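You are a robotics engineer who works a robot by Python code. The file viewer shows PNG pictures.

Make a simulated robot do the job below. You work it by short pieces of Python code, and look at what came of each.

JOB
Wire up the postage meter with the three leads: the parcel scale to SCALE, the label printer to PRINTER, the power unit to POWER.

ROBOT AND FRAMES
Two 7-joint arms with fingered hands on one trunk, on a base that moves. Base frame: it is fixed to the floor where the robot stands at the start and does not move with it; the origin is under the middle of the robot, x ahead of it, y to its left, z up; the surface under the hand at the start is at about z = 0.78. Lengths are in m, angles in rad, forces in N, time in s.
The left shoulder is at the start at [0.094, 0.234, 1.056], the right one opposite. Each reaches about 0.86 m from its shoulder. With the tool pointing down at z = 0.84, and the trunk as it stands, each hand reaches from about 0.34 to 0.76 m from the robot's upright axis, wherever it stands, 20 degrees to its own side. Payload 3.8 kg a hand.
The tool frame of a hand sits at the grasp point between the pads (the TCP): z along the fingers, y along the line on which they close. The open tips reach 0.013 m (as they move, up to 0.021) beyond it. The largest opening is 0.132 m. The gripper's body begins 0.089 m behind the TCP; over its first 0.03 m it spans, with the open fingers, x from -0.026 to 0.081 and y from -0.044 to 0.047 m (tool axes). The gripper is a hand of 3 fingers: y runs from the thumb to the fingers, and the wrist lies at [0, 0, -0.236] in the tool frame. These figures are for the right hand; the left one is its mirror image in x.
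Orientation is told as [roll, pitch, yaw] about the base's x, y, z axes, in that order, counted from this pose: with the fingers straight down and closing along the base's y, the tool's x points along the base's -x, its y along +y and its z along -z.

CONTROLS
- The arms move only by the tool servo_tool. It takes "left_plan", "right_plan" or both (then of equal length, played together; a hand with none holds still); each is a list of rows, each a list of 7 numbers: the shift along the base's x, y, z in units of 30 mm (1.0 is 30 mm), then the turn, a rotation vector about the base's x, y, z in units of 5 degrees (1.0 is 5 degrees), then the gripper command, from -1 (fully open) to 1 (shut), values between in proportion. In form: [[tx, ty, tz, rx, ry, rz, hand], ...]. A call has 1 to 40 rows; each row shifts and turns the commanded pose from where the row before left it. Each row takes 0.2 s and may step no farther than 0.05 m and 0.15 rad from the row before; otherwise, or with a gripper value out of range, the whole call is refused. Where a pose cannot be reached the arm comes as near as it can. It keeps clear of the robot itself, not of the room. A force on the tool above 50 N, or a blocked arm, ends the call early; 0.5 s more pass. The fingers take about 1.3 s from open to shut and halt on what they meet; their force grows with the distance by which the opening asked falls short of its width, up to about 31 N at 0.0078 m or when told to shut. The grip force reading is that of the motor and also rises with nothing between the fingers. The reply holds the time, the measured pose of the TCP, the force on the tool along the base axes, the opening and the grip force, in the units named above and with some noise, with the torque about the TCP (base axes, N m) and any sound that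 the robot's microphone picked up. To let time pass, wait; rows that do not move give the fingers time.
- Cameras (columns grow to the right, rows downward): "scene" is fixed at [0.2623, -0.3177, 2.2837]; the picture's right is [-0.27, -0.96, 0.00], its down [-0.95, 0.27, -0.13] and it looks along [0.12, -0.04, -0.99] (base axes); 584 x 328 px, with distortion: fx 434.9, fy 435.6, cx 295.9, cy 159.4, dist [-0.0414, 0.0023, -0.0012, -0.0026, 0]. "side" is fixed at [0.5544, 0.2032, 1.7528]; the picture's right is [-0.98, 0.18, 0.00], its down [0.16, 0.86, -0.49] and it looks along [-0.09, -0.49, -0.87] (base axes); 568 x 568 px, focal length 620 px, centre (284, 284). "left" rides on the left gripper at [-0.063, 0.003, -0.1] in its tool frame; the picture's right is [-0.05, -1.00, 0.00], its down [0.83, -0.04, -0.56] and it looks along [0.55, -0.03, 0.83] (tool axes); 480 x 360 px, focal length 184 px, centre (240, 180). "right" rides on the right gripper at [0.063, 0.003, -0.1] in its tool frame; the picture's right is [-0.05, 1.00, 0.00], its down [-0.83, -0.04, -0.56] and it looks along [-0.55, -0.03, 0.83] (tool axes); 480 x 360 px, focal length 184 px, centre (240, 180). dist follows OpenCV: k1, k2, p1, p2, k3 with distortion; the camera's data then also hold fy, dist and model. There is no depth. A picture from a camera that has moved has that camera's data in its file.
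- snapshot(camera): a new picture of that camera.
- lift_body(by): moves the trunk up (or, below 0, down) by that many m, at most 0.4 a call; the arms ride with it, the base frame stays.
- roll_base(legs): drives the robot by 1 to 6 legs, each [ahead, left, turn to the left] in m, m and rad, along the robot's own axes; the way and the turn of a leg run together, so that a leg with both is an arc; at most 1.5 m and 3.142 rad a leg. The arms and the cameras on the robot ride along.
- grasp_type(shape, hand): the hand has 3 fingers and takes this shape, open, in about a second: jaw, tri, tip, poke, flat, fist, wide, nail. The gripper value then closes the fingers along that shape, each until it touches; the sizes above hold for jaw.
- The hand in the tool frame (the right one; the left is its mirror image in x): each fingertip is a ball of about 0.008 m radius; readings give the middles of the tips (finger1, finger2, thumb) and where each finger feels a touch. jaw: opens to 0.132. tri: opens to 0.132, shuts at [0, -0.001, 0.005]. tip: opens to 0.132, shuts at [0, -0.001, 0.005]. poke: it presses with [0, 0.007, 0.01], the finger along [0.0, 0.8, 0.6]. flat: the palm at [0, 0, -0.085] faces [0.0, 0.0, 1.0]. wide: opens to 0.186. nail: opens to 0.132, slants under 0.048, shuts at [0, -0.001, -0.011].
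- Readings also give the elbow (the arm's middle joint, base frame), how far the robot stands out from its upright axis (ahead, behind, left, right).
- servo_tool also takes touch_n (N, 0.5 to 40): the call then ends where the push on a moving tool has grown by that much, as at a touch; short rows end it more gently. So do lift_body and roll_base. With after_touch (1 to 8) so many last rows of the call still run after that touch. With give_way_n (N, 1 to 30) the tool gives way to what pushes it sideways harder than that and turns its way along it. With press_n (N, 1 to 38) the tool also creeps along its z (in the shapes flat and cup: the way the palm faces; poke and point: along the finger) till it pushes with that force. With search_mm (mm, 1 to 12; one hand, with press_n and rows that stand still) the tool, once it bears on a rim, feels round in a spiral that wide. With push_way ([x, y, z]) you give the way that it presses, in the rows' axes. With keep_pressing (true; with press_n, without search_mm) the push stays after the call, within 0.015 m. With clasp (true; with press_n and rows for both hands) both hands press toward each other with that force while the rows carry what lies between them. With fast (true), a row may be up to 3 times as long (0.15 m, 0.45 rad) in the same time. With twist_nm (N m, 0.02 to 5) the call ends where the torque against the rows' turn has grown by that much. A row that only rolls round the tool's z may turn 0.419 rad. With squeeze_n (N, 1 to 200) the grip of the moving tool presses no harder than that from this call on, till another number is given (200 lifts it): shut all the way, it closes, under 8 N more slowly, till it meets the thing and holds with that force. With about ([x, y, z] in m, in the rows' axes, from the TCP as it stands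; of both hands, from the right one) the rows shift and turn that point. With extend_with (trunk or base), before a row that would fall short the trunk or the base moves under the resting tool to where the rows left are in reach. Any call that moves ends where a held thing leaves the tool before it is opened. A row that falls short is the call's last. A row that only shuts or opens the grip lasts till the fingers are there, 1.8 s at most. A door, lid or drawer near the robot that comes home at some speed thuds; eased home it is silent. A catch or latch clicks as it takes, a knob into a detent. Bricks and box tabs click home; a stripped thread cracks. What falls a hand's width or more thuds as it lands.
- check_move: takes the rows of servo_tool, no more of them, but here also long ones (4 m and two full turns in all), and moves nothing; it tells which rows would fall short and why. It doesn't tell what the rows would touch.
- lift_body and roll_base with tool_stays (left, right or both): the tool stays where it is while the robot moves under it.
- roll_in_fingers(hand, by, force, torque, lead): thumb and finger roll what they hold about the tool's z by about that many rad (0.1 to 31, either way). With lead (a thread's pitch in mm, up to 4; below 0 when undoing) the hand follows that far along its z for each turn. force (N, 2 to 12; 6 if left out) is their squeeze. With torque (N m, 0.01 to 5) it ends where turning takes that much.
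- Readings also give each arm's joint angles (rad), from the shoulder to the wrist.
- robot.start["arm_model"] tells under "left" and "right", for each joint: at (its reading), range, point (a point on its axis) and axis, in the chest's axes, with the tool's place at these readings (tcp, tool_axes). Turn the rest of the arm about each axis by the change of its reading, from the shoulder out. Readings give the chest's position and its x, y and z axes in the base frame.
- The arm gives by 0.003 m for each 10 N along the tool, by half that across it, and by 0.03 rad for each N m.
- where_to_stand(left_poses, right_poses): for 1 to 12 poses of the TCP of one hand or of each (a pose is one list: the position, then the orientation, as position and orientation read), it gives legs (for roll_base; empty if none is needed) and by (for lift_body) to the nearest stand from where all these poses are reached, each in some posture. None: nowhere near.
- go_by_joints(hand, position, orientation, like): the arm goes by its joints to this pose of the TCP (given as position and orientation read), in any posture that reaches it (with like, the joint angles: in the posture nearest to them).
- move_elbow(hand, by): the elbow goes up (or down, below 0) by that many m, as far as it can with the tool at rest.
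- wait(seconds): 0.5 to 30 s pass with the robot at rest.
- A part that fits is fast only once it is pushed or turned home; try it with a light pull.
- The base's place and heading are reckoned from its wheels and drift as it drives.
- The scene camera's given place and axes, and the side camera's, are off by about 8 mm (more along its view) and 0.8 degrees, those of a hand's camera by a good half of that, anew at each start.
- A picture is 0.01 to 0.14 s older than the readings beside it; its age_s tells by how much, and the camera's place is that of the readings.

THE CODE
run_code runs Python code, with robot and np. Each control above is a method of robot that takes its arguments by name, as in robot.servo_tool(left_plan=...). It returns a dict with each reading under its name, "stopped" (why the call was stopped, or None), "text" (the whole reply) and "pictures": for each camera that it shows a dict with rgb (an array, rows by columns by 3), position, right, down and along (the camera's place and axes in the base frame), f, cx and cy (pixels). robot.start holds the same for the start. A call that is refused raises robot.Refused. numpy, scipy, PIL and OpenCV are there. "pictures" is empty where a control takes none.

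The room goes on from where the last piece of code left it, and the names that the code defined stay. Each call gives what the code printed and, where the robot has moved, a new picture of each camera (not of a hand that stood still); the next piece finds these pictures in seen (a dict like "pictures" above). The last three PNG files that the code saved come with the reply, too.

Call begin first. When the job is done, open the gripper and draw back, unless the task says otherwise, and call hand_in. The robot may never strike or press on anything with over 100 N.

Request:
begin()

```text
The code runs in /workdir/runs/start0.
clock: 0.0
left_position: [0.4392, 0.0047, 0.9874]
left_orientation: [-0.001, 0.0, 0.0]
left_ft_force: [-0.4, -0.2, 0.5]
left_wrist_torque: [-0.01, -0.03, -0.01]
left_gripper_width: 0.1319
left_finger_force: 0.1
left_shape: jaw
left_fingertips: [[-0.0118, 0.0738, 0.0051], [0.0114, 0.0741, 0.006], [-0.0004, -0.0747, 0.0044]]
left_joint angles: [2.08, 0.656, -0.86, 1.73, -1.412, 2.009, 0.012]
left_elbow: [0.4139, 0.2725, 1.0938]
right_position: [0.3172, -0.3032, 1.157]
right_orientation: [-0.001, 0.0, 0.002]
right_ft_force: [0.2, -0.8, 0.5]
right_wrist_torque: [-0.01, -0.04, 0.01]
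right_gripper_width: 0.132
right_finger_force: 0.0
right_shape: jaw
right_fingertips: [[0.0124, 0.074, 0.0054], [-0.0121, 0.0742, 0.0044], [0.0, -0.0743, 0.0038]]
right_joint angles: [0.763, 2.354, 0.445, 1.799, -0.62, 1.925, 2.285]
right_elbow: [0.1036, -0.4648, 1.2683]
trunk travel left (down, up): [-0.35, 0.132]
robot x, y, heading: [0.0011, -0.001, 0.001]
stands out: [0.527, 0.28, 0.336, 0.548]
chest position: [0.0458, 0.001, 1.0494]
chest axes: [[0.874, 0.0, -0.4859], [0.0, 1.0, 0.0], [0.4859, 0.0, 0.874]]
at 0 s; pictures: scene, right, left, side
```

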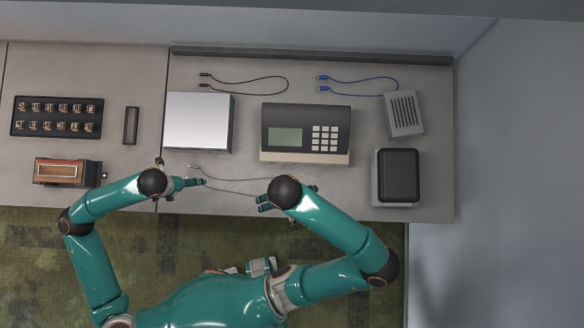

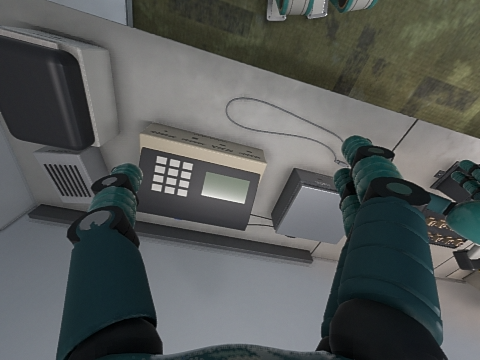

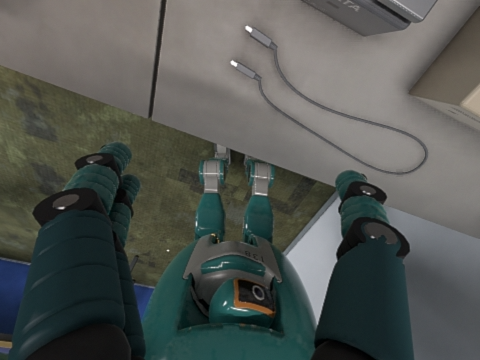

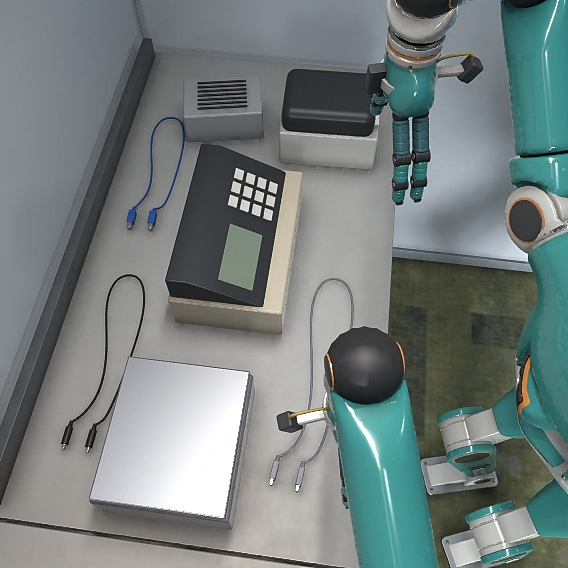

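```python
from PIL import Image
import cv2, os, json
print(os.getcwd())
S=robot.start
for k,v in S.items():
    if k not in('pictures','text'): print(k, v)
for c,p in S['pictures'].items():
    print(c,{k:v for k,v in p.items() if k!='rgb'})
def save(p,name,scale=3,box=None):
    im=Image.fromarray(p['rgb'] if isinstance(p,dict) else p)
    if box: im=im.crop(box)
    im=im.resize((int(im.width*scale),int(im.height*scale)),Image.BICUBIC)
    im.save(name)
save(S['pictures']['scene'],'a.png',4,(130,30,470,240))
save(S['pictures']['right'],'b.png',3)
save(S['pictures']['side'],'c.png',2)
```

```text
/workdir/runs/start0
stopped None
clock 0.0
left_position [0.4392, 0.0047, 0.9874]
left_orientation [-0.001, 0.0, 0.0]
left_ft_force [-0.4, -0.2, 0.5]
left_wrist_torque [-0.01, -0.03, -0.01]
left_gripper_width 0.1319
left_finger_force 0.1
left_shape jaw
left_fingertips [[-0.0118, 0.0738, 0.0051], [0.0114, 0.0741, 0.006], [-0.0004, -0.0747, 0.0044]]
left_joint angles [2.08, 0.656, -0.86, 1.73, -1.412, 2.009, 0.012]
left_elbow [0.4139, 0.2725, 1.0938]
right_position [0.3172, -0.3032, 1.157]
right_orientation [-0.001, 0.0, 0.002]
right_ft_force [0.2, -0.8, 0.5]
right_wrist_torque [-0.01, -0.04, 0.01]
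right_gripper_width 0.132
right_finger_force 0.0
right_shape jaw
right_fingertips [[0.0124, 0.074, 0.0054], [-0.0121, 0.0742, 0.0044], [0.0, -0.0743, 0.0038]]
right_joint angles [0.763, 2.354, 0.445, 1.799, -0.62, 1.925, 2.285]
right_elbow [0.1036, -0.4648, 1.2683]
trunk travel left (down, up) [-0.35, 0.132]
robot x, y, heading [0.0011, -0.001, 0.001]
stands out [0.527, 0.28, 0.336, 0.548]
chest position [0.0458, 0.001, 1.0494]
chest axes [[0.874, 0.0, -0.4859], [0.0, 1.0, 0.0], [0.4859, 0.0, 0.874]]
arm_model {'left': {'at': [2.08043, 0.65589, -0.8608, 1.72892, -1.41232, 2.00905, 0.01134], 'range': [[-1.15192, 2.96706], [-0.40143, 2.56563], [-2.56563, 2.56563], [0.03491, 2.51327], [-2.86234, 2.86234], [-2.00713, 2.00713], [-3.00197, 3.00197]], 'point': [[0.02, 0.1739, 0.0], [0.0378, 0.2339, 0.029], [0.1169, 0.2531, 0.0812], [0.299, 0.2715, 0.2166], [0.302, 0.1869, 0.2693], [0.2585, 0.0037, 0.3434], [0.2852, 0.0037, 0.2953]], 'axis': [[0.0, -0.9553, -0.2955], [-0.4879, -0.258, 0.8339], [-0.8182, -0.1978, -0.5398], [0.5683, -0.4209, -0.7071], [0.2151, 0.9054, -0.366], [0.8739, -0.0112, 0.4859], [-0.4859, 0.0, 0.874]], 'slides': [False, False, False, False, False, False, False], 'tcp': [0.3733, 0.0037, 0.1368], 'tool_axes': [[-0.874, -0.0001, -0.4859], [-0.0001, 1.0, -0.0001], [0.4859, 0.0, -0.874]]}, 'right': {'at': [0.76306, 2.3541, 0.44576, 1.79856, -0.62012, 1.92492, 2.28533], 'range': [[-1.15192, 2.96706], [-0.40143, 2.56563], [-2.56563, 2.56563], [0.03491, 2.51327], [-2.86234, 2.86234], [-2.00713, 2.00713], [-3.00197, 3.00197]], 'point': [[0.02, -0.1739, 0.0], [0.0341, -0.2412, 0.0054], [0.003, -0.3135, 0.0617], [-0.058, -0.4684, 0.2169], [-0.0217, -0.4284, 0.3007], [0.0695, -0.3041, 0.4318], [0.0963, -0.3041, 0.3838]], 'axis': [[0.0, -0.9553, 0.2955], [-0.7227, -0.2042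, -0.6603], [-0.3212, -0.7466, 0.5825], [-0.8638, 0.4832, 0.143], [0.4507, 0.6141, 0.6479], [-0.5721, 0.7559, -0.3184], [0.4864, 0.0001, -0.8737]], 'slides': [False, False, False, False, False, False, False], 'tcp': [0.1845, -0.3041, 0.2253], 'tool_axes': [[-0.8737, 0.0007, -0.4864], [0.0006, 1.0, 0.0004], [0.4864, 0.0001, -0.8737]]}}
scene {'position': array([ 0.2623, -0.3177,  2.2837]), 'right': array([-0.2732, -0.962 ,  0.    ]), 'down': array([-0.9539,  0.2709, -0.1291]), 'along': array([ 0.1241, -0.0353, -0.9916]), 'f': 434.9, 'cx': 295.9, 'cy': 159.4, 'fy': 435.6, 'dist': array([-0.0414,  0.0023, -0.0012, -0.0026,  0.    ]), 'model': 'radial', 'age_s': 0.119}
right {'position': array([ 0.2549, -0.2994,  1.2572]), 'right': array([5.220e-02, 9.986e-01, 4.000e-04]), 'down': array([ 0.8303, -0.0436,  0.5556]), 'along': array([ 0.5549, -0.0287, -0.8314]), 'f': 184.1, 'cx': 240.0, 'cy': 180.0, 'age_s': 0.043}
left {'position': array([0.5009, 0.0081, 1.086 ]), 'right': array([ 5.210e-02, -9.986e-01,  5.000e-04]), 'down': array([-0.8309, -0.0431,  0.5547]), 'along': array([-0.5539, -0.0293, -0.8321]), 'f': 184.1, 'cx': 240.0, 'cy': 180.0, 'age_s': 0.042}
side {'position': array([0.5544, 0.2032, 1.7528]), 'right': array([-0.9836,  0.1804,  0.    ]), 'down': array([ 0.1568,  0.8552, -0.494 ]), 'along': array([-0.0891, -0.4859, -0.8694]), 'f': 620.0, 'cx': 284.0, 'cy': 284.0, 'age_s': 0.077}
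at 0 s; pictures: a.png, b.png, c.png
```

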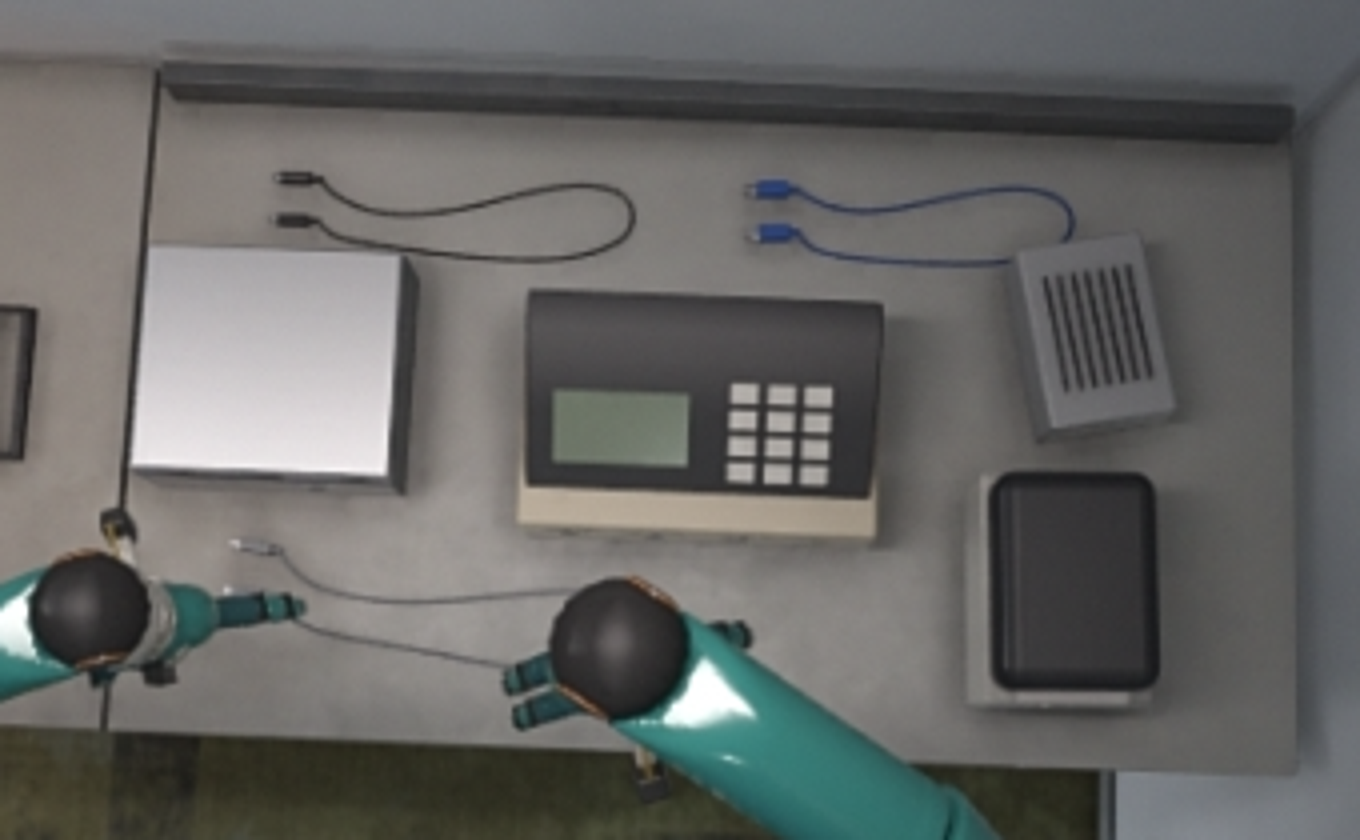

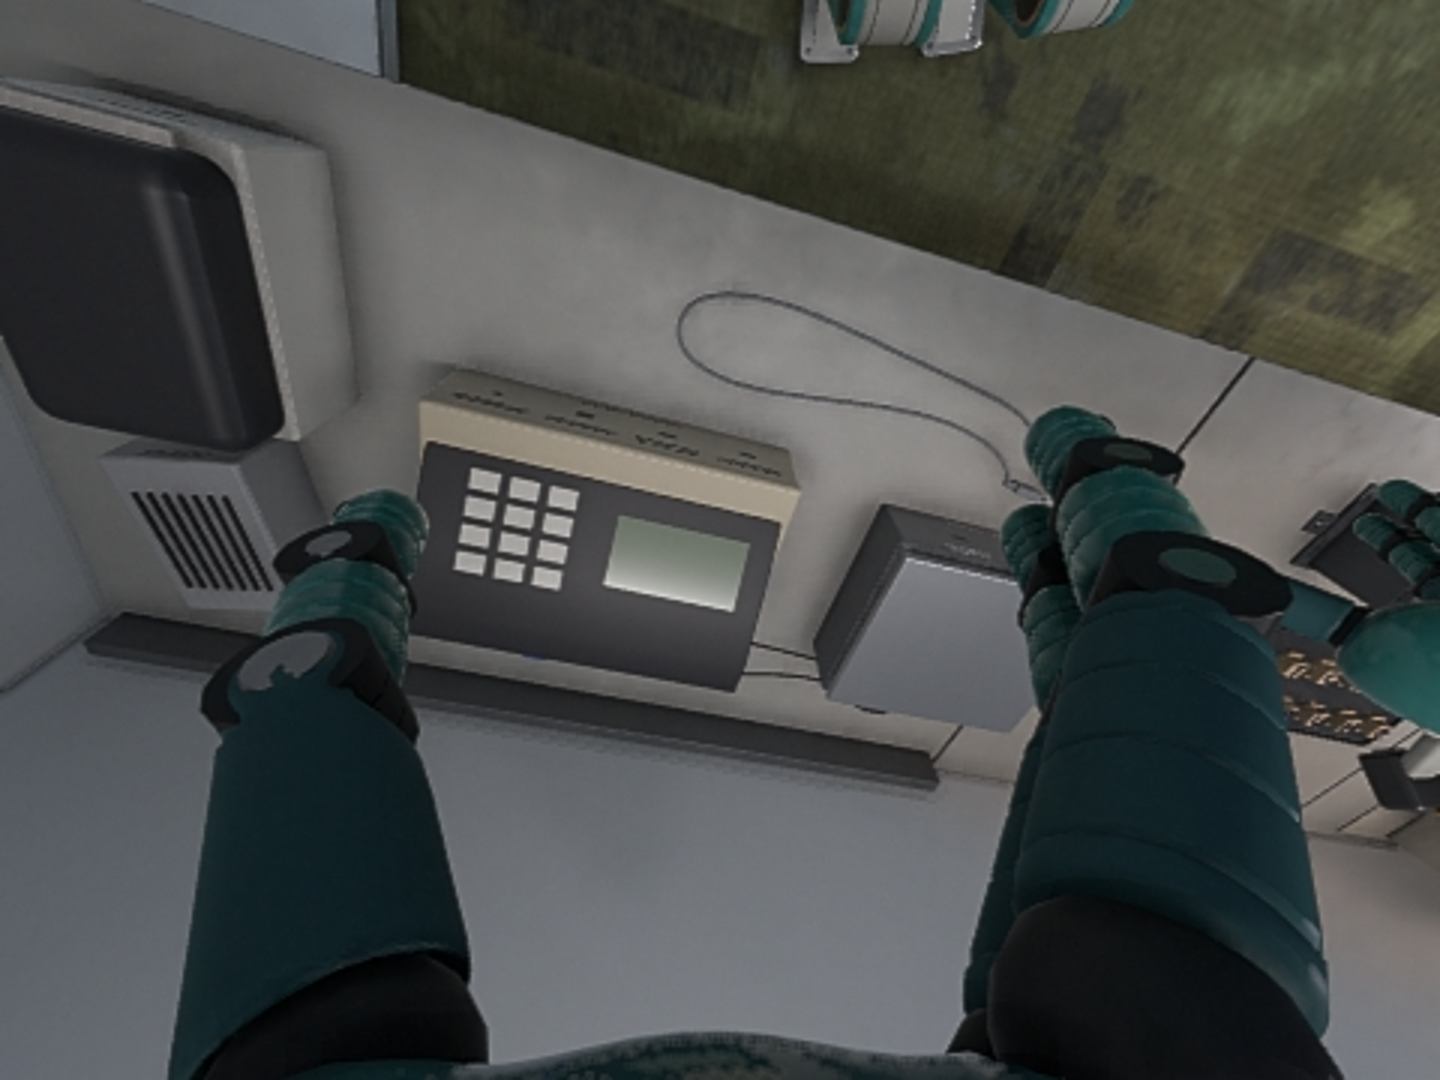

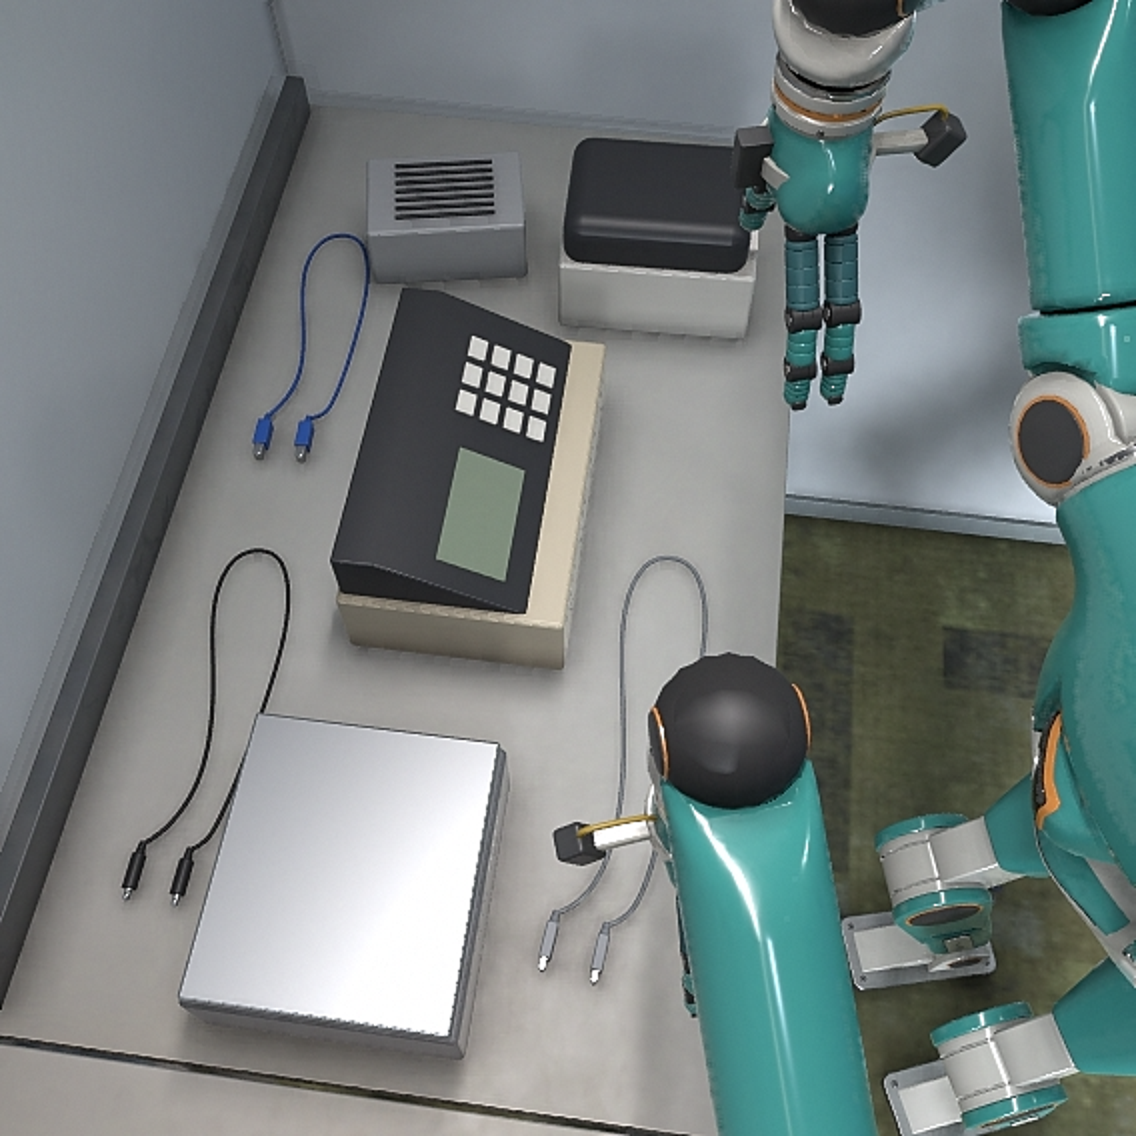

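```python
from scipy.spatial.transform import Rotation as Rot
np.set_printoptions(precision=4,suppress=True,linewidth=150)
def ray(p,u,v):
    x=(u-p['cx'])/p['f']; y=(v-p['cy'])/p.get('fy',p['f'])
    if 'dist' in p and p['dist'] is not None:
        K=np.array([[p['f'],0,p['cx']],[0,p.get('fy',p['f']),p['cy']],[0,0,1]])
        x,y=cv2.undistortPoints(np.array([[[u,v]]],float),K,np.array(p['dist'],float))[0,0]
    d=np.array(p['right'])*x+np.array(p['down'])*y+np.array(p['along'])
    return np.array(p['position']),d/np.linalg.norm(d)
def onz(p,u,v,z):
    o,d=ray(p,u,v); return o+d*(z-o[2])/d[2]
def proj(p,X):
    X=np.atleast_2d(X)-np.array(p['position'])
    c=np.stack([X@np.array(p['right']),X@np.array(p['down']),X@np.array(p['along'])],1)
    K=np.array([[p['f'],0,p['cx']],[0,p.get('fy',p['f']),p['cy']],[0,0,1]])
    d=np.array(p['dist'],float) if 'dist' in p else np.zeros(5)
    return cv2.projectPoints(c,np.zeros(3),np.zeros(3),K,d)[0][:,0]
def tri(obs):
    A=np.zeros((3,3));b=np.zeros(3);L=[]
    for p,u,v in obs:
        o,d=ray(p,u,v);M=np.eye(3)-np.outer(d,d);A+=M;b+=M@o;L.append((M,o))
    X=np.linalg.solve(A,b)
    return X,[round(float(np.linalg.norm(M@(X-o))),4) for M,o in L]
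P0=S['pictures']
sc=lambda x,y:(P0['scene'],130+x/4,30+y/4)
sd=lambda x,y:(P0['side'],x/2,y/2)
rt=lambda x,y:(P0['right'],x/3,y/3)
pts={'meter FL top':[sc(519,523),sd(565,625),rt(800,490)],
'meter FR top':[sc(877,537),sd(604,345),rt(420,402)],
'meter BL top':[sc(530,291),sd(333,560)],
'meter BR top':[sc(883,303),sd(402,290)],
'scale top FR':[sc(386,475),sd(499,743),rt(906,557)],
'scale top BR':[sc(401,253),sd(259,714)],
'scale top FL':[sc(133,465),sd(447,1038)],
'scale top BL':[sc(150,246),sd(181,1000)],
'pwr top FL':[sc(1048,428),sd(524,222),rt(238,462)],
'pwr top FR':[sc(1176,411),sd(519,153),rt(103,455)],
'pwr top BL':[sc(1016,254),sd(367,232)],
'pwr top BR':[sc(1139,235),sd(368,160)],
'prn FL top':[sc(980,706),sd(752,280),rt(240,143)],
'blue1':[sc(772,190),sd(262,437)],'blue2':[sc(775,234),sd(304,438)],
'blk1':[sc(297,178),sd(135,868)],'blk2':[sc(294,220),sd(183,875)],
'grey1':[sc(260,548),sd(549,940)],
'desk BR':[sc(1294,138),sd(310,105)],
}
for k,o in pts.items(): print(k,*tri(o))
for n,q in dict(edgeL=sc(108,731),edgeR=sc(1296,774),backL=sc(180,98),backR=sc(1290,140)).items(): print(n,onz(*q,0.78))
```

```text
meter FL top [ 0.473  -0.2479  0.8566] [0.0058, 0.0023, 0.004]
meter FR top [ 0.3839 -0.534   0.8488] [0.0062, 0.0023, 0.005]
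meter BL top [ 0.6469 -0.3136  0.8994] [0.0024, 0.0024]
meter BR top [ 0.5602 -0.5896  0.8943] [0.0028, 0.0028]
scale top FR [ 0.5406 -0.1539  0.8641] [0.0053, 0.0029, 0.003]
scale top BR [ 0.723  -0.2164  0.8465] [0.0019, 0.0019]
scale top FL [0.6102 0.0484 0.8367] [0.0018, 0.0018]
scale top BL [ 0.791  -0.0104  0.8391] [0.0024, 0.0024]
pwr top FL [ 0.4304 -0.7015  0.8471] [0.0038, 0.0028, 0.0011]
pwr top FR [ 0.418  -0.8118  0.84  ] [0.0064, 0.0043, 0.0047]
pwr top BL [ 0.5845 -0.7241  0.8371] [0.0049, 0.0049]
pwr top BR [ 0.5733 -0.8347  0.8293] [0.0048, 0.0048]
prn FL top [ 0.2262 -0.5785  0.8558] [0.0063, 0.0054, 0.0025]
blue1 [ 0.7173 -0.5492  0.7603] [0.0036, 0.0036]
blue2 [ 0.677  -0.5402  0.7608] [0.0036, 0.0036]
blk1 [ 0.8436 -0.1377  0.7646] [0.0028, 0.0028]
blk2 [ 0.8063 -0.1254  0.7635] [0.0025, 0.0025]
grey1 [ 0.5262 -0.0227  0.7585] [0.002, 0.002]
desk BR [ 0.6361 -1.0302  0.7494] [0.0018, 0.0018]
edgeL [0.4029 0.1391 0.78  ]
edgeR [ 0.0868 -0.8357  0.78  ]
backL [ 0.9365 -0.0557  0.78  ]
backR [ 0.6261 -1.0113  0.78  ]
at 0 s; pictures: none, as the robot has not moved
```

```python
import time
R0=np.diag([-1.,1,-1])
YAW=np.radians(-18)
def Rz(a): return Rot.from_euler('z',a).as_matrix()
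def Ry(a): return Rot.from_euler('y',a).as_matrix()
def Rx(a): return Rot.from_euler('x',a).as_matrix()
D=Rz(YAW)   # desk frame -> base
def B(u,v,z): return D@np.array([u,v,z],float)
def U(X): return D.T@np.array(X,float)
def rpy2R(o): return Rot.from_euler('xyz',o).as_matrix()@R0
def R2rpy(R): return Rot.from_matrix(R@R0).as_euler('xyz')
def Rt(yaw=0,tilt=0,roll=0): # degrees; yaw relative to desk; tilt>0: fingers lean forward
    return D@Rz(np.radians(yaw))@Ry(np.radians(-tilt))@Rx(np.radians(roll))@R0
last=dict(S); grip={'left':-1.,'right':-1.}
def upd(r):
    global last
    for k,v in r.items():
        if k!='pictures': last[k]=v
    return r
def pose(h): return np.array(last[h+'_position']),rpy2R(last[h+'_orientation'])
def rows_between(p0,Ra,p1,Rb,g,step=0.03,ang=0.12,n=None):
    dp=np.array(p1)-p0; rv=Rot.from_matrix(Rb@Ra.T).as_rotvec()
    if n is None: n=max(1,int(np.ceil(np.linalg.norm(dp)/step)),int(np.ceil(np.linalg.norm(rv)/ang)))
    return [list(map(float,np.r_[dp/n/0.03,np.degrees(rv)/n/5,g]))]*n
def st(h):
    p,R=pose(h); e=np.degrees(Rot.from_matrix(D.T@R@R0).as_euler('xyz'))
    print(h,'uvz',U(p),'rpy',e.round(1),'F(uvz)',U(last[h+'_ft_force']).round(1),'w',last[h+'_gripper_width'],'ff',last[h+'_finger_force'],'stop',last.get('stopped'))
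def move(h,p1=None,R1=None,g=None,step=0.03,ang=0.12,quiet=False,tail=0,**kw):
    p0,Ra=pose(h)
    if p1 is None:p1=p0
    if R1 is None:R1=Ra
    if g is not None: grip[h]=g
    rows=rows_between(p0,Ra,p1,R1,grip[h],step,ang)+[[0,0,0,0,0,0,grip[h]]]*tail
    for i in range(0,len(rows),40):
        r=upd(robot.servo_tool(**{h+'_plan':rows[i:i+40]},**kw))
        if r['stopped']: break
    if not quiet:
        st(h); p,R=pose(h)
        e=np.linalg.norm(p-p1); a=Rot.from_matrix(R@R1.T).magnitude()
        if e>0.003 or a>0.03: print('  OFF by',round(e,4),round(a,3))
    return r
def chk(h,wps):
    p0,Ra=pose(h); rows=[]
    for p1,R1 in wps:
        rows+=rows_between(p0,Ra,p1,R1,grip[h],0.1,0.4); p0,Ra=np.array(p1),R1
    r=robot.check_move(**{h+'_plan':rows}); print(r['text']); return r
def snap(c): 
    r=upd(robot.snapshot(camera=c)); return r['pictures'][c]
chk('right',[(B(0.46,-0.24,0.95),Rt(0,30)),(B(0.47,-0.24,0.84),Rt(0,30))])
```

```text
right hand would fall short: row 3, 4, 5 (row 3: joint 4 at its end (1 is at the shoulder); short by 0.019 m and 0.052 rad; the last pose is in reach with the trunk moved by 0.05 m; with extend_with the robot looks for a place from which the rows are in reach)
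right fingertips at the last pose, as now bent (base frame): [[0.389, -0.302, 0.829], [0.408, -0.308, 0.841], [0.352, -0.446, 0.836]]
at 0 s; pictures: scene, side
```

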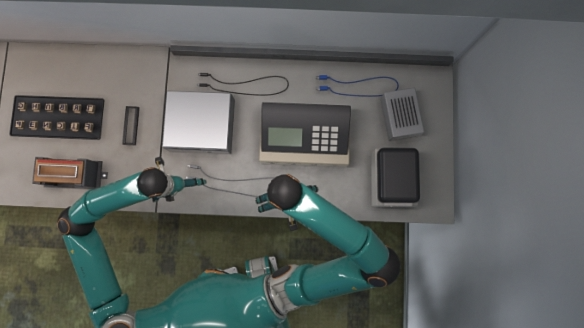

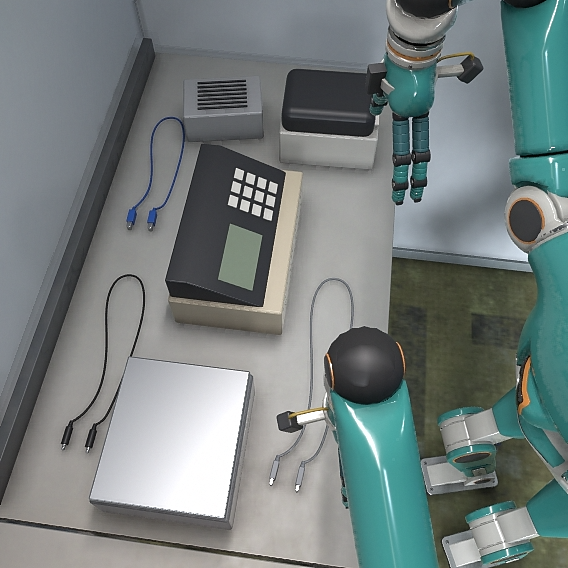

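```python
r=upd(robot.lift_body(by=0.10)); print(r['text'])
chk('right',[(B(0.46,-0.24,0.95),Rt(0,25)),(B(0.47,-0.24,0.84),Rt(0,25))])
```

```text
clock: 1.8
left_position: [0.4416, 0.0031, 1.0859]
left_orientation: [0.003, 0.004, 0.0]
left_ft_force: [0.5, 0.3, 0.4]
left_wrist_torque: [0.03, 0.01, 0.01]
left_gripper_width: 0.1319
left_finger_force: 0.1
left_shape: jaw
left_fingertips: [[-0.0118, 0.0738, 0.0051], [0.0114, 0.0741, 0.006], [-0.0004, -0.0747, 0.0044]]
left_joint angles: [1.897, 0.621, -0.979, 1.59, -1.417, 1.899, -0.147]
left_elbow: [0.3722, 0.2719, 1.2227]
right_position: [0.3185, -0.3043, 1.2553]
right_orientation: [0.001, 0.004, 0.0]
right_ft_force: [-0.5, 0.0, -0.2]
right_wrist_torque: [0.01, 0.01, 0.02]
right_gripper_width: 0.132
right_finger_force: 0.0
right_shape: jaw
right_fingertips: [[0.0124, 0.074, 0.0054], [-0.0121, 0.0742, 0.0044], [0.0, -0.0743, 0.0038]]
right_joint angles: [0.414, 2.562, 0.274, 1.726, -0.52, 1.719, 2.009]
right_elbow: [0.0484, -0.4148, 1.4224]
trunk travel left (down, up): [-0.45, 0.032]
robot x, y, heading: [0.0012, -0.001, 0.001]
stands out: [0.528, 0.28, 0.342, 0.491]
chest position: [0.0092, -0.0007, 1.1541]
chest axes: [[0.965, 0.0001, -0.2623], [0.0, 1.0, 0.0001], [0.2623, -0.0001, 0.965]]
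every row is in reach
right fingertips at the last pose, as now bent (base frame): [[0.386, -0.3, 0.832], [0.407, -0.307, 0.842], [0.35, -0.445, 0.838]]
at 2 s; pictures: scene, right, left, side
```

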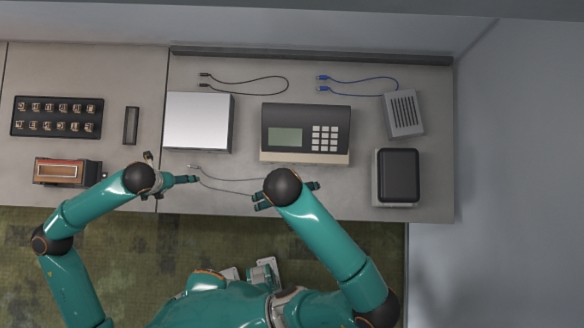

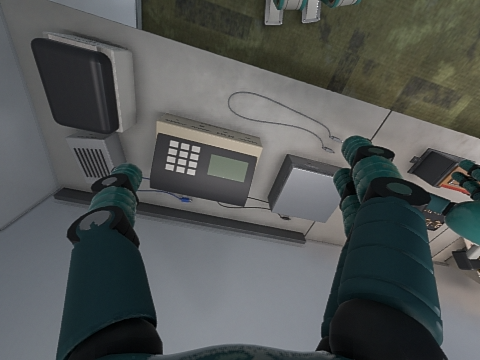

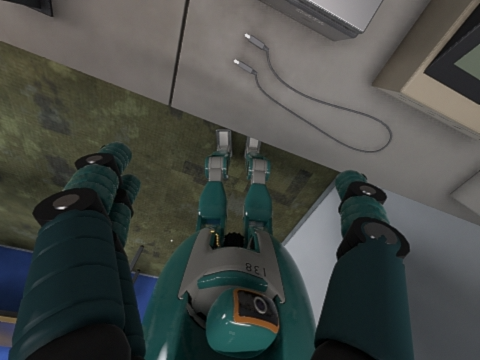

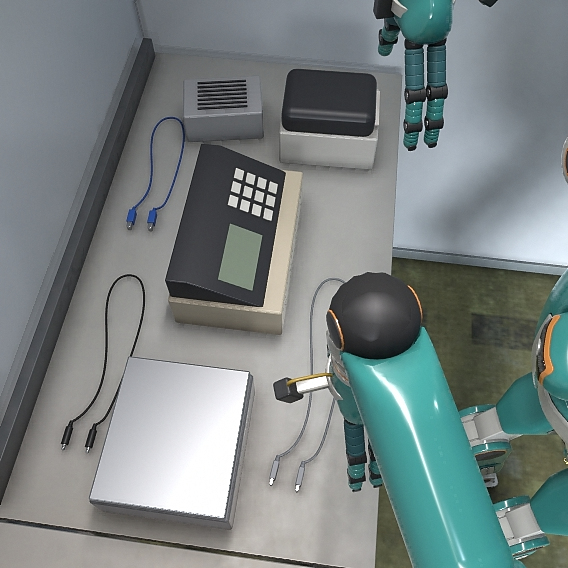

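```python
PIC={}
def look(h,key,fn='a.png',scale=3,box=None,flip=True):
    p=snap(h); p['tcp']=pose(h) if h in('left','right') else None; PIC[key]=p
    show(p,fn,scale,box,flip and h in('left','right'))
    return p
def show(p,fn='a.png',scale=3,box=None,flip=True,gamma=1.0):
    a=p['rgb']
    if flip: a=a[::-1,::-1]
    if gamma!=1: a=(255*(a/255.)**gamma).astype(np.uint8)
    save(np.ascontiguousarray(a),fn,scale,box)
def fp(key,x,y,scale=3,box=(0,0)):  # pixel of flipped, enlarged picture -> obs
    p=PIC[key]; H,W=p['rgb'].shape[:2]
    return p,W-(box[0]+x/scale),H-(box[1]+y/scale)
move('right',B(0.45,-0.24,0.95),Rt(0,25))
look('right','m0','a.png')
move('right',B(0.46,-0.24,0.84),Rt(0,25))
look('right','m1','b.png')
```

```text
right uvz [ 0.4484 -0.2377  0.9507] rpy [ -0.2 -25.1  -0. ] F(uvz) [ 0.2  0.2 -0.6] w 0.132 ff 0.0 stop None
right uvz [ 0.4608 -0.2405  0.8408] rpy [  0.2 -25.4   0.1] F(uvz) [ 0.5 -0.3  0.1] w 0.132 ff 0.0 stop None
at 7 s; pictures: scene, right, left, side, a.png, b.png
```

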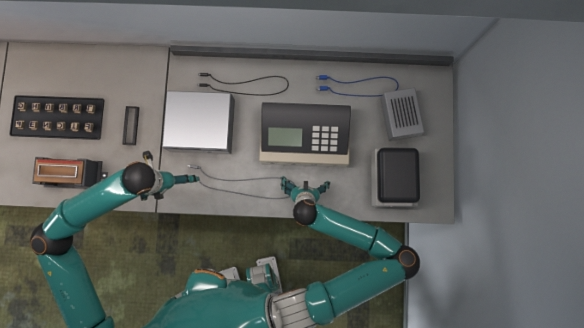

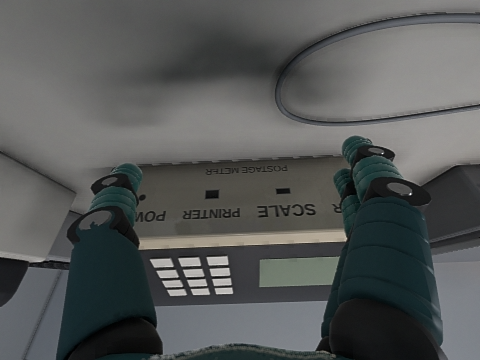

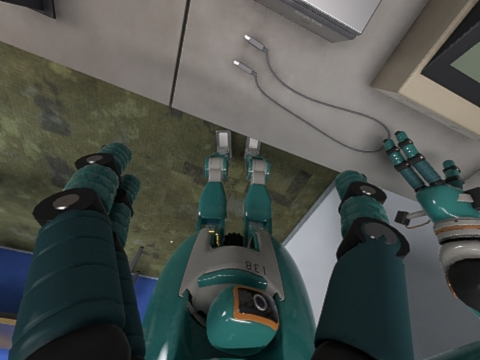

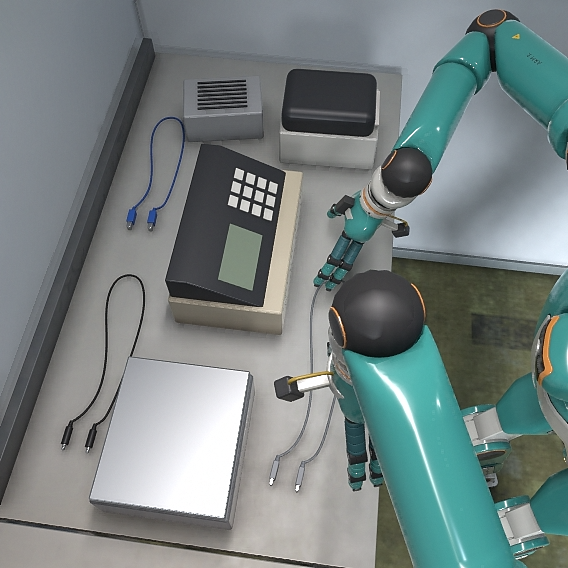

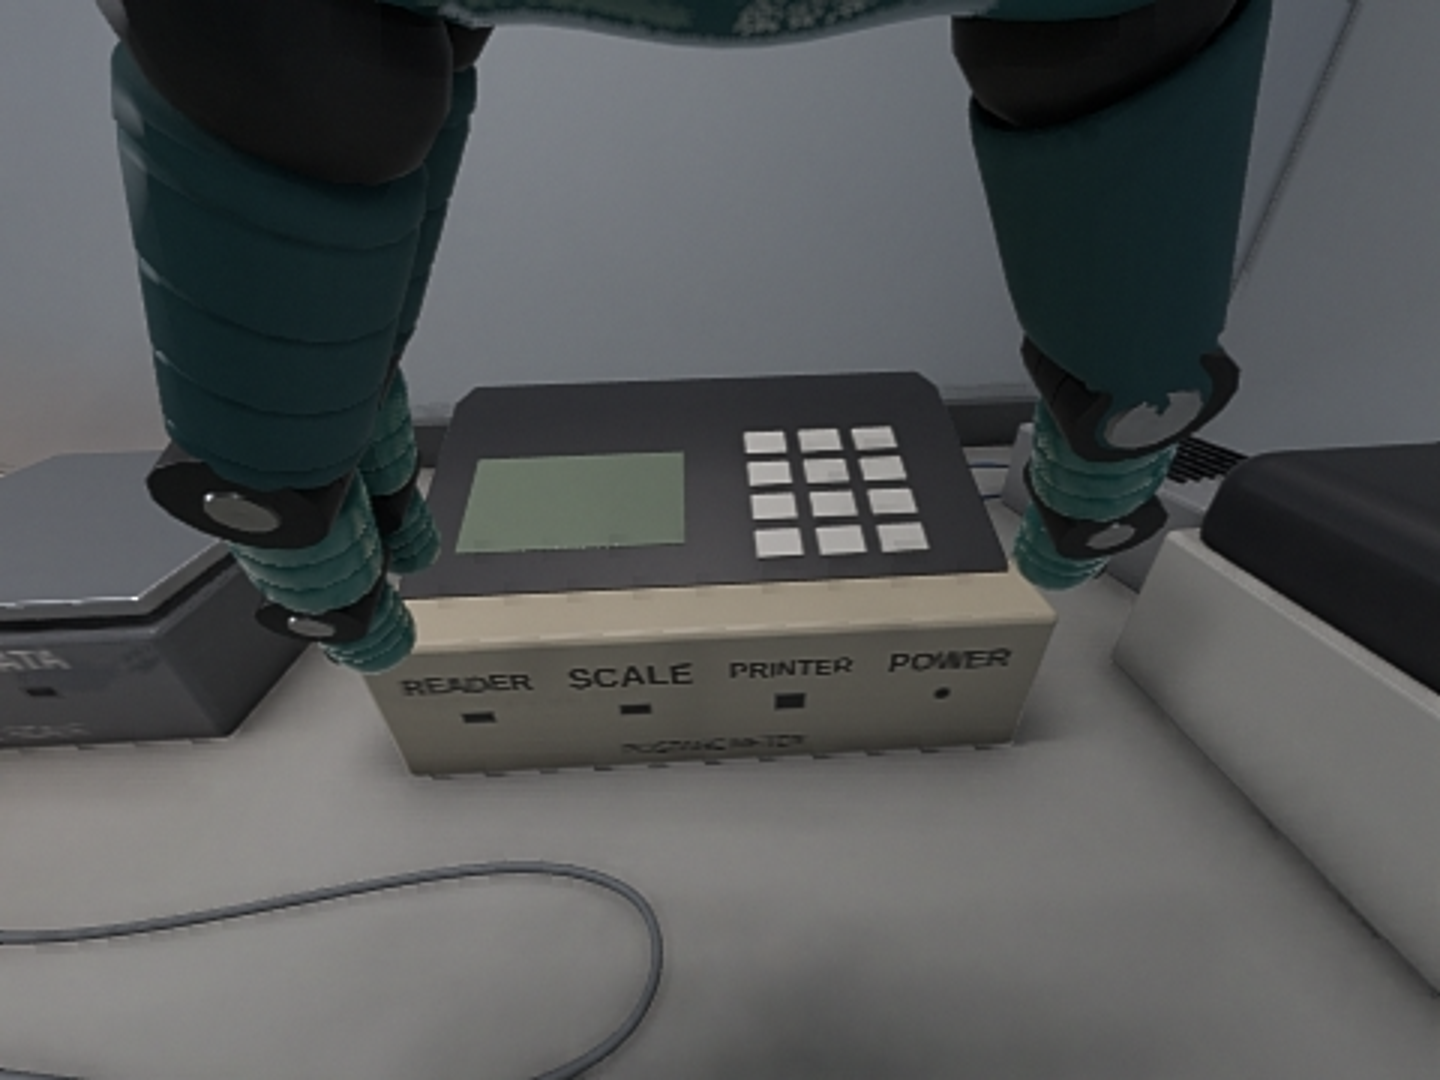

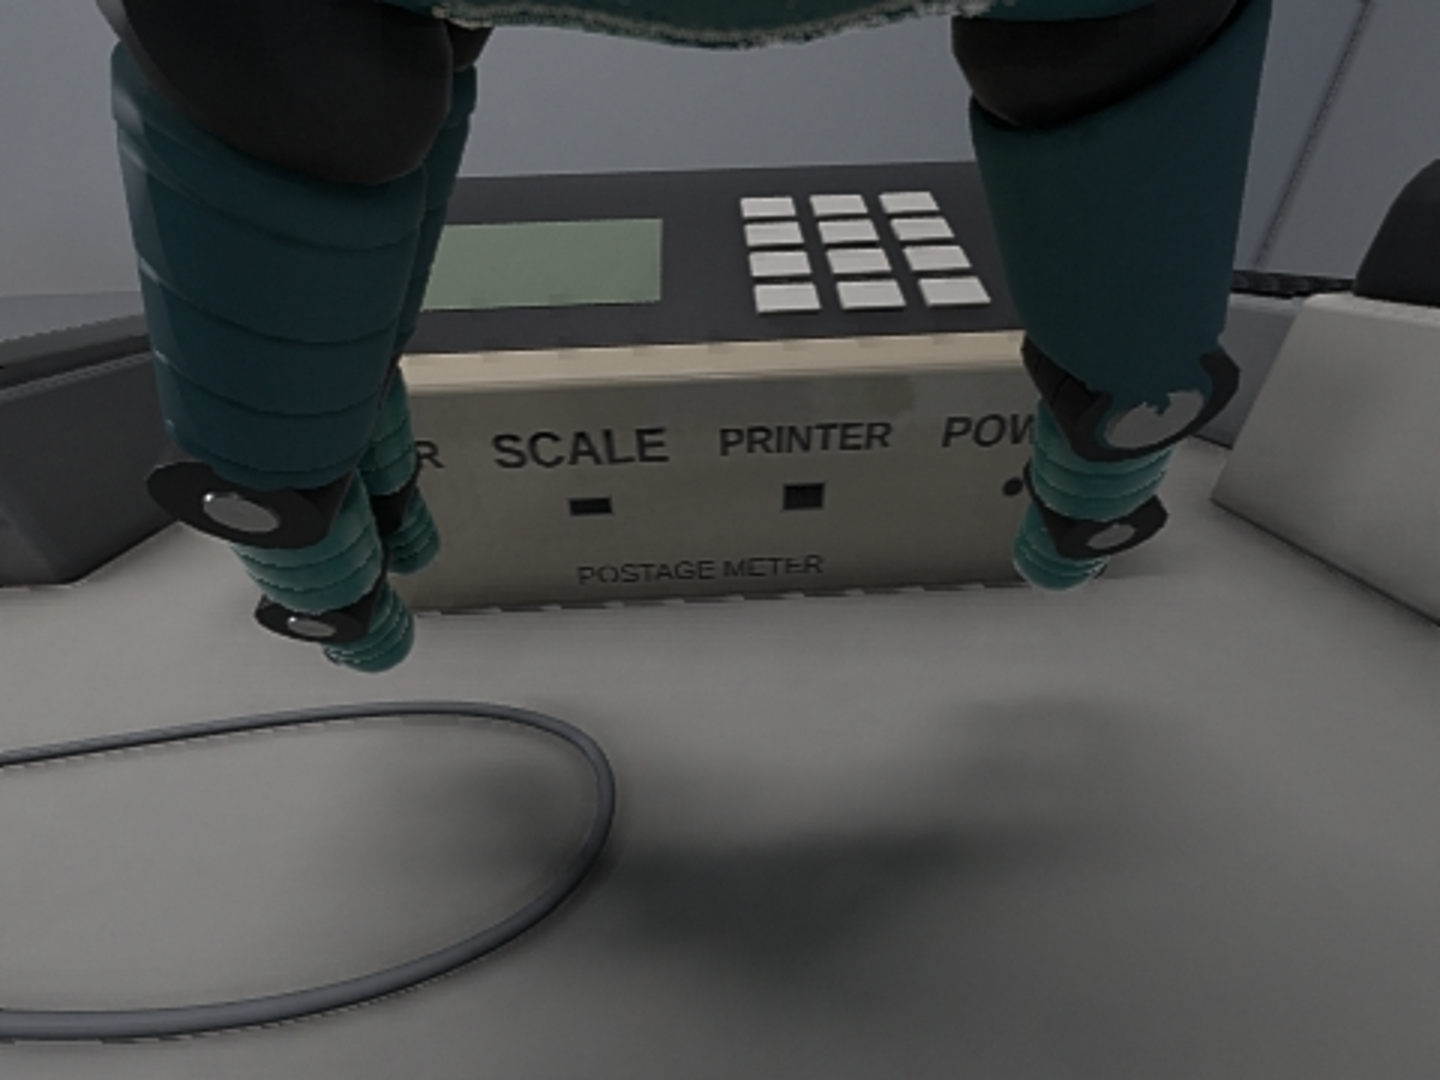

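```python
print(last['right_elbow'],U(last['right_elbow']),last['right_joint angles'])
move('right',B(0.47,-0.29,0.84),Rt(0,30))
look('right','m2','a.png')
move('right',B(0.47,-0.19,0.84),Rt(0,30))
look('right','m3','b.png')
move('right',B(0.46,-0.22,0.84),Rt(30,20))
look('right','m4','c.png')
print(last['right_elbow'],U(last['right_elbow']),last['right_joint angles'])
```

```text
[0.0646, -0.557, 1.08] [ 0.2336 -0.5098  1.08  ] [0.129, 1.396, -0.159, 2.431, -2.344, 1.37, 2.85]
right uvz [ 0.4693 -0.2928  0.8385] rpy [ -0.  -29.6   0.1] F(uvz) [ 1.2 -0.5 -0.4] w 0.132 ff 0.1 stop None
  OFF by 0.0032 0.008
right uvz [ 0.4697 -0.1907  0.8407] rpy [ -0.3 -30.3   0.1] F(uvz) [-0.2  0.3 -0.2] w 0.132 ff 0.1 stop None
right uvz [ 0.4585 -0.2178  0.8401] rpy [  0.3 -19.8  29.7] F(uvz) [ 0.1 -0.2  0.4] w 0.132 ff 0.0 stop None
[0.061, -0.5558, 1.0699] [ 0.2298 -0.5097  1.0699] [0.113, 1.347, -0.051, 2.323, -2.066, 1.279, 2.164]
at 10 s; pictures: scene, right, side, a.png, b.png, c.png
```

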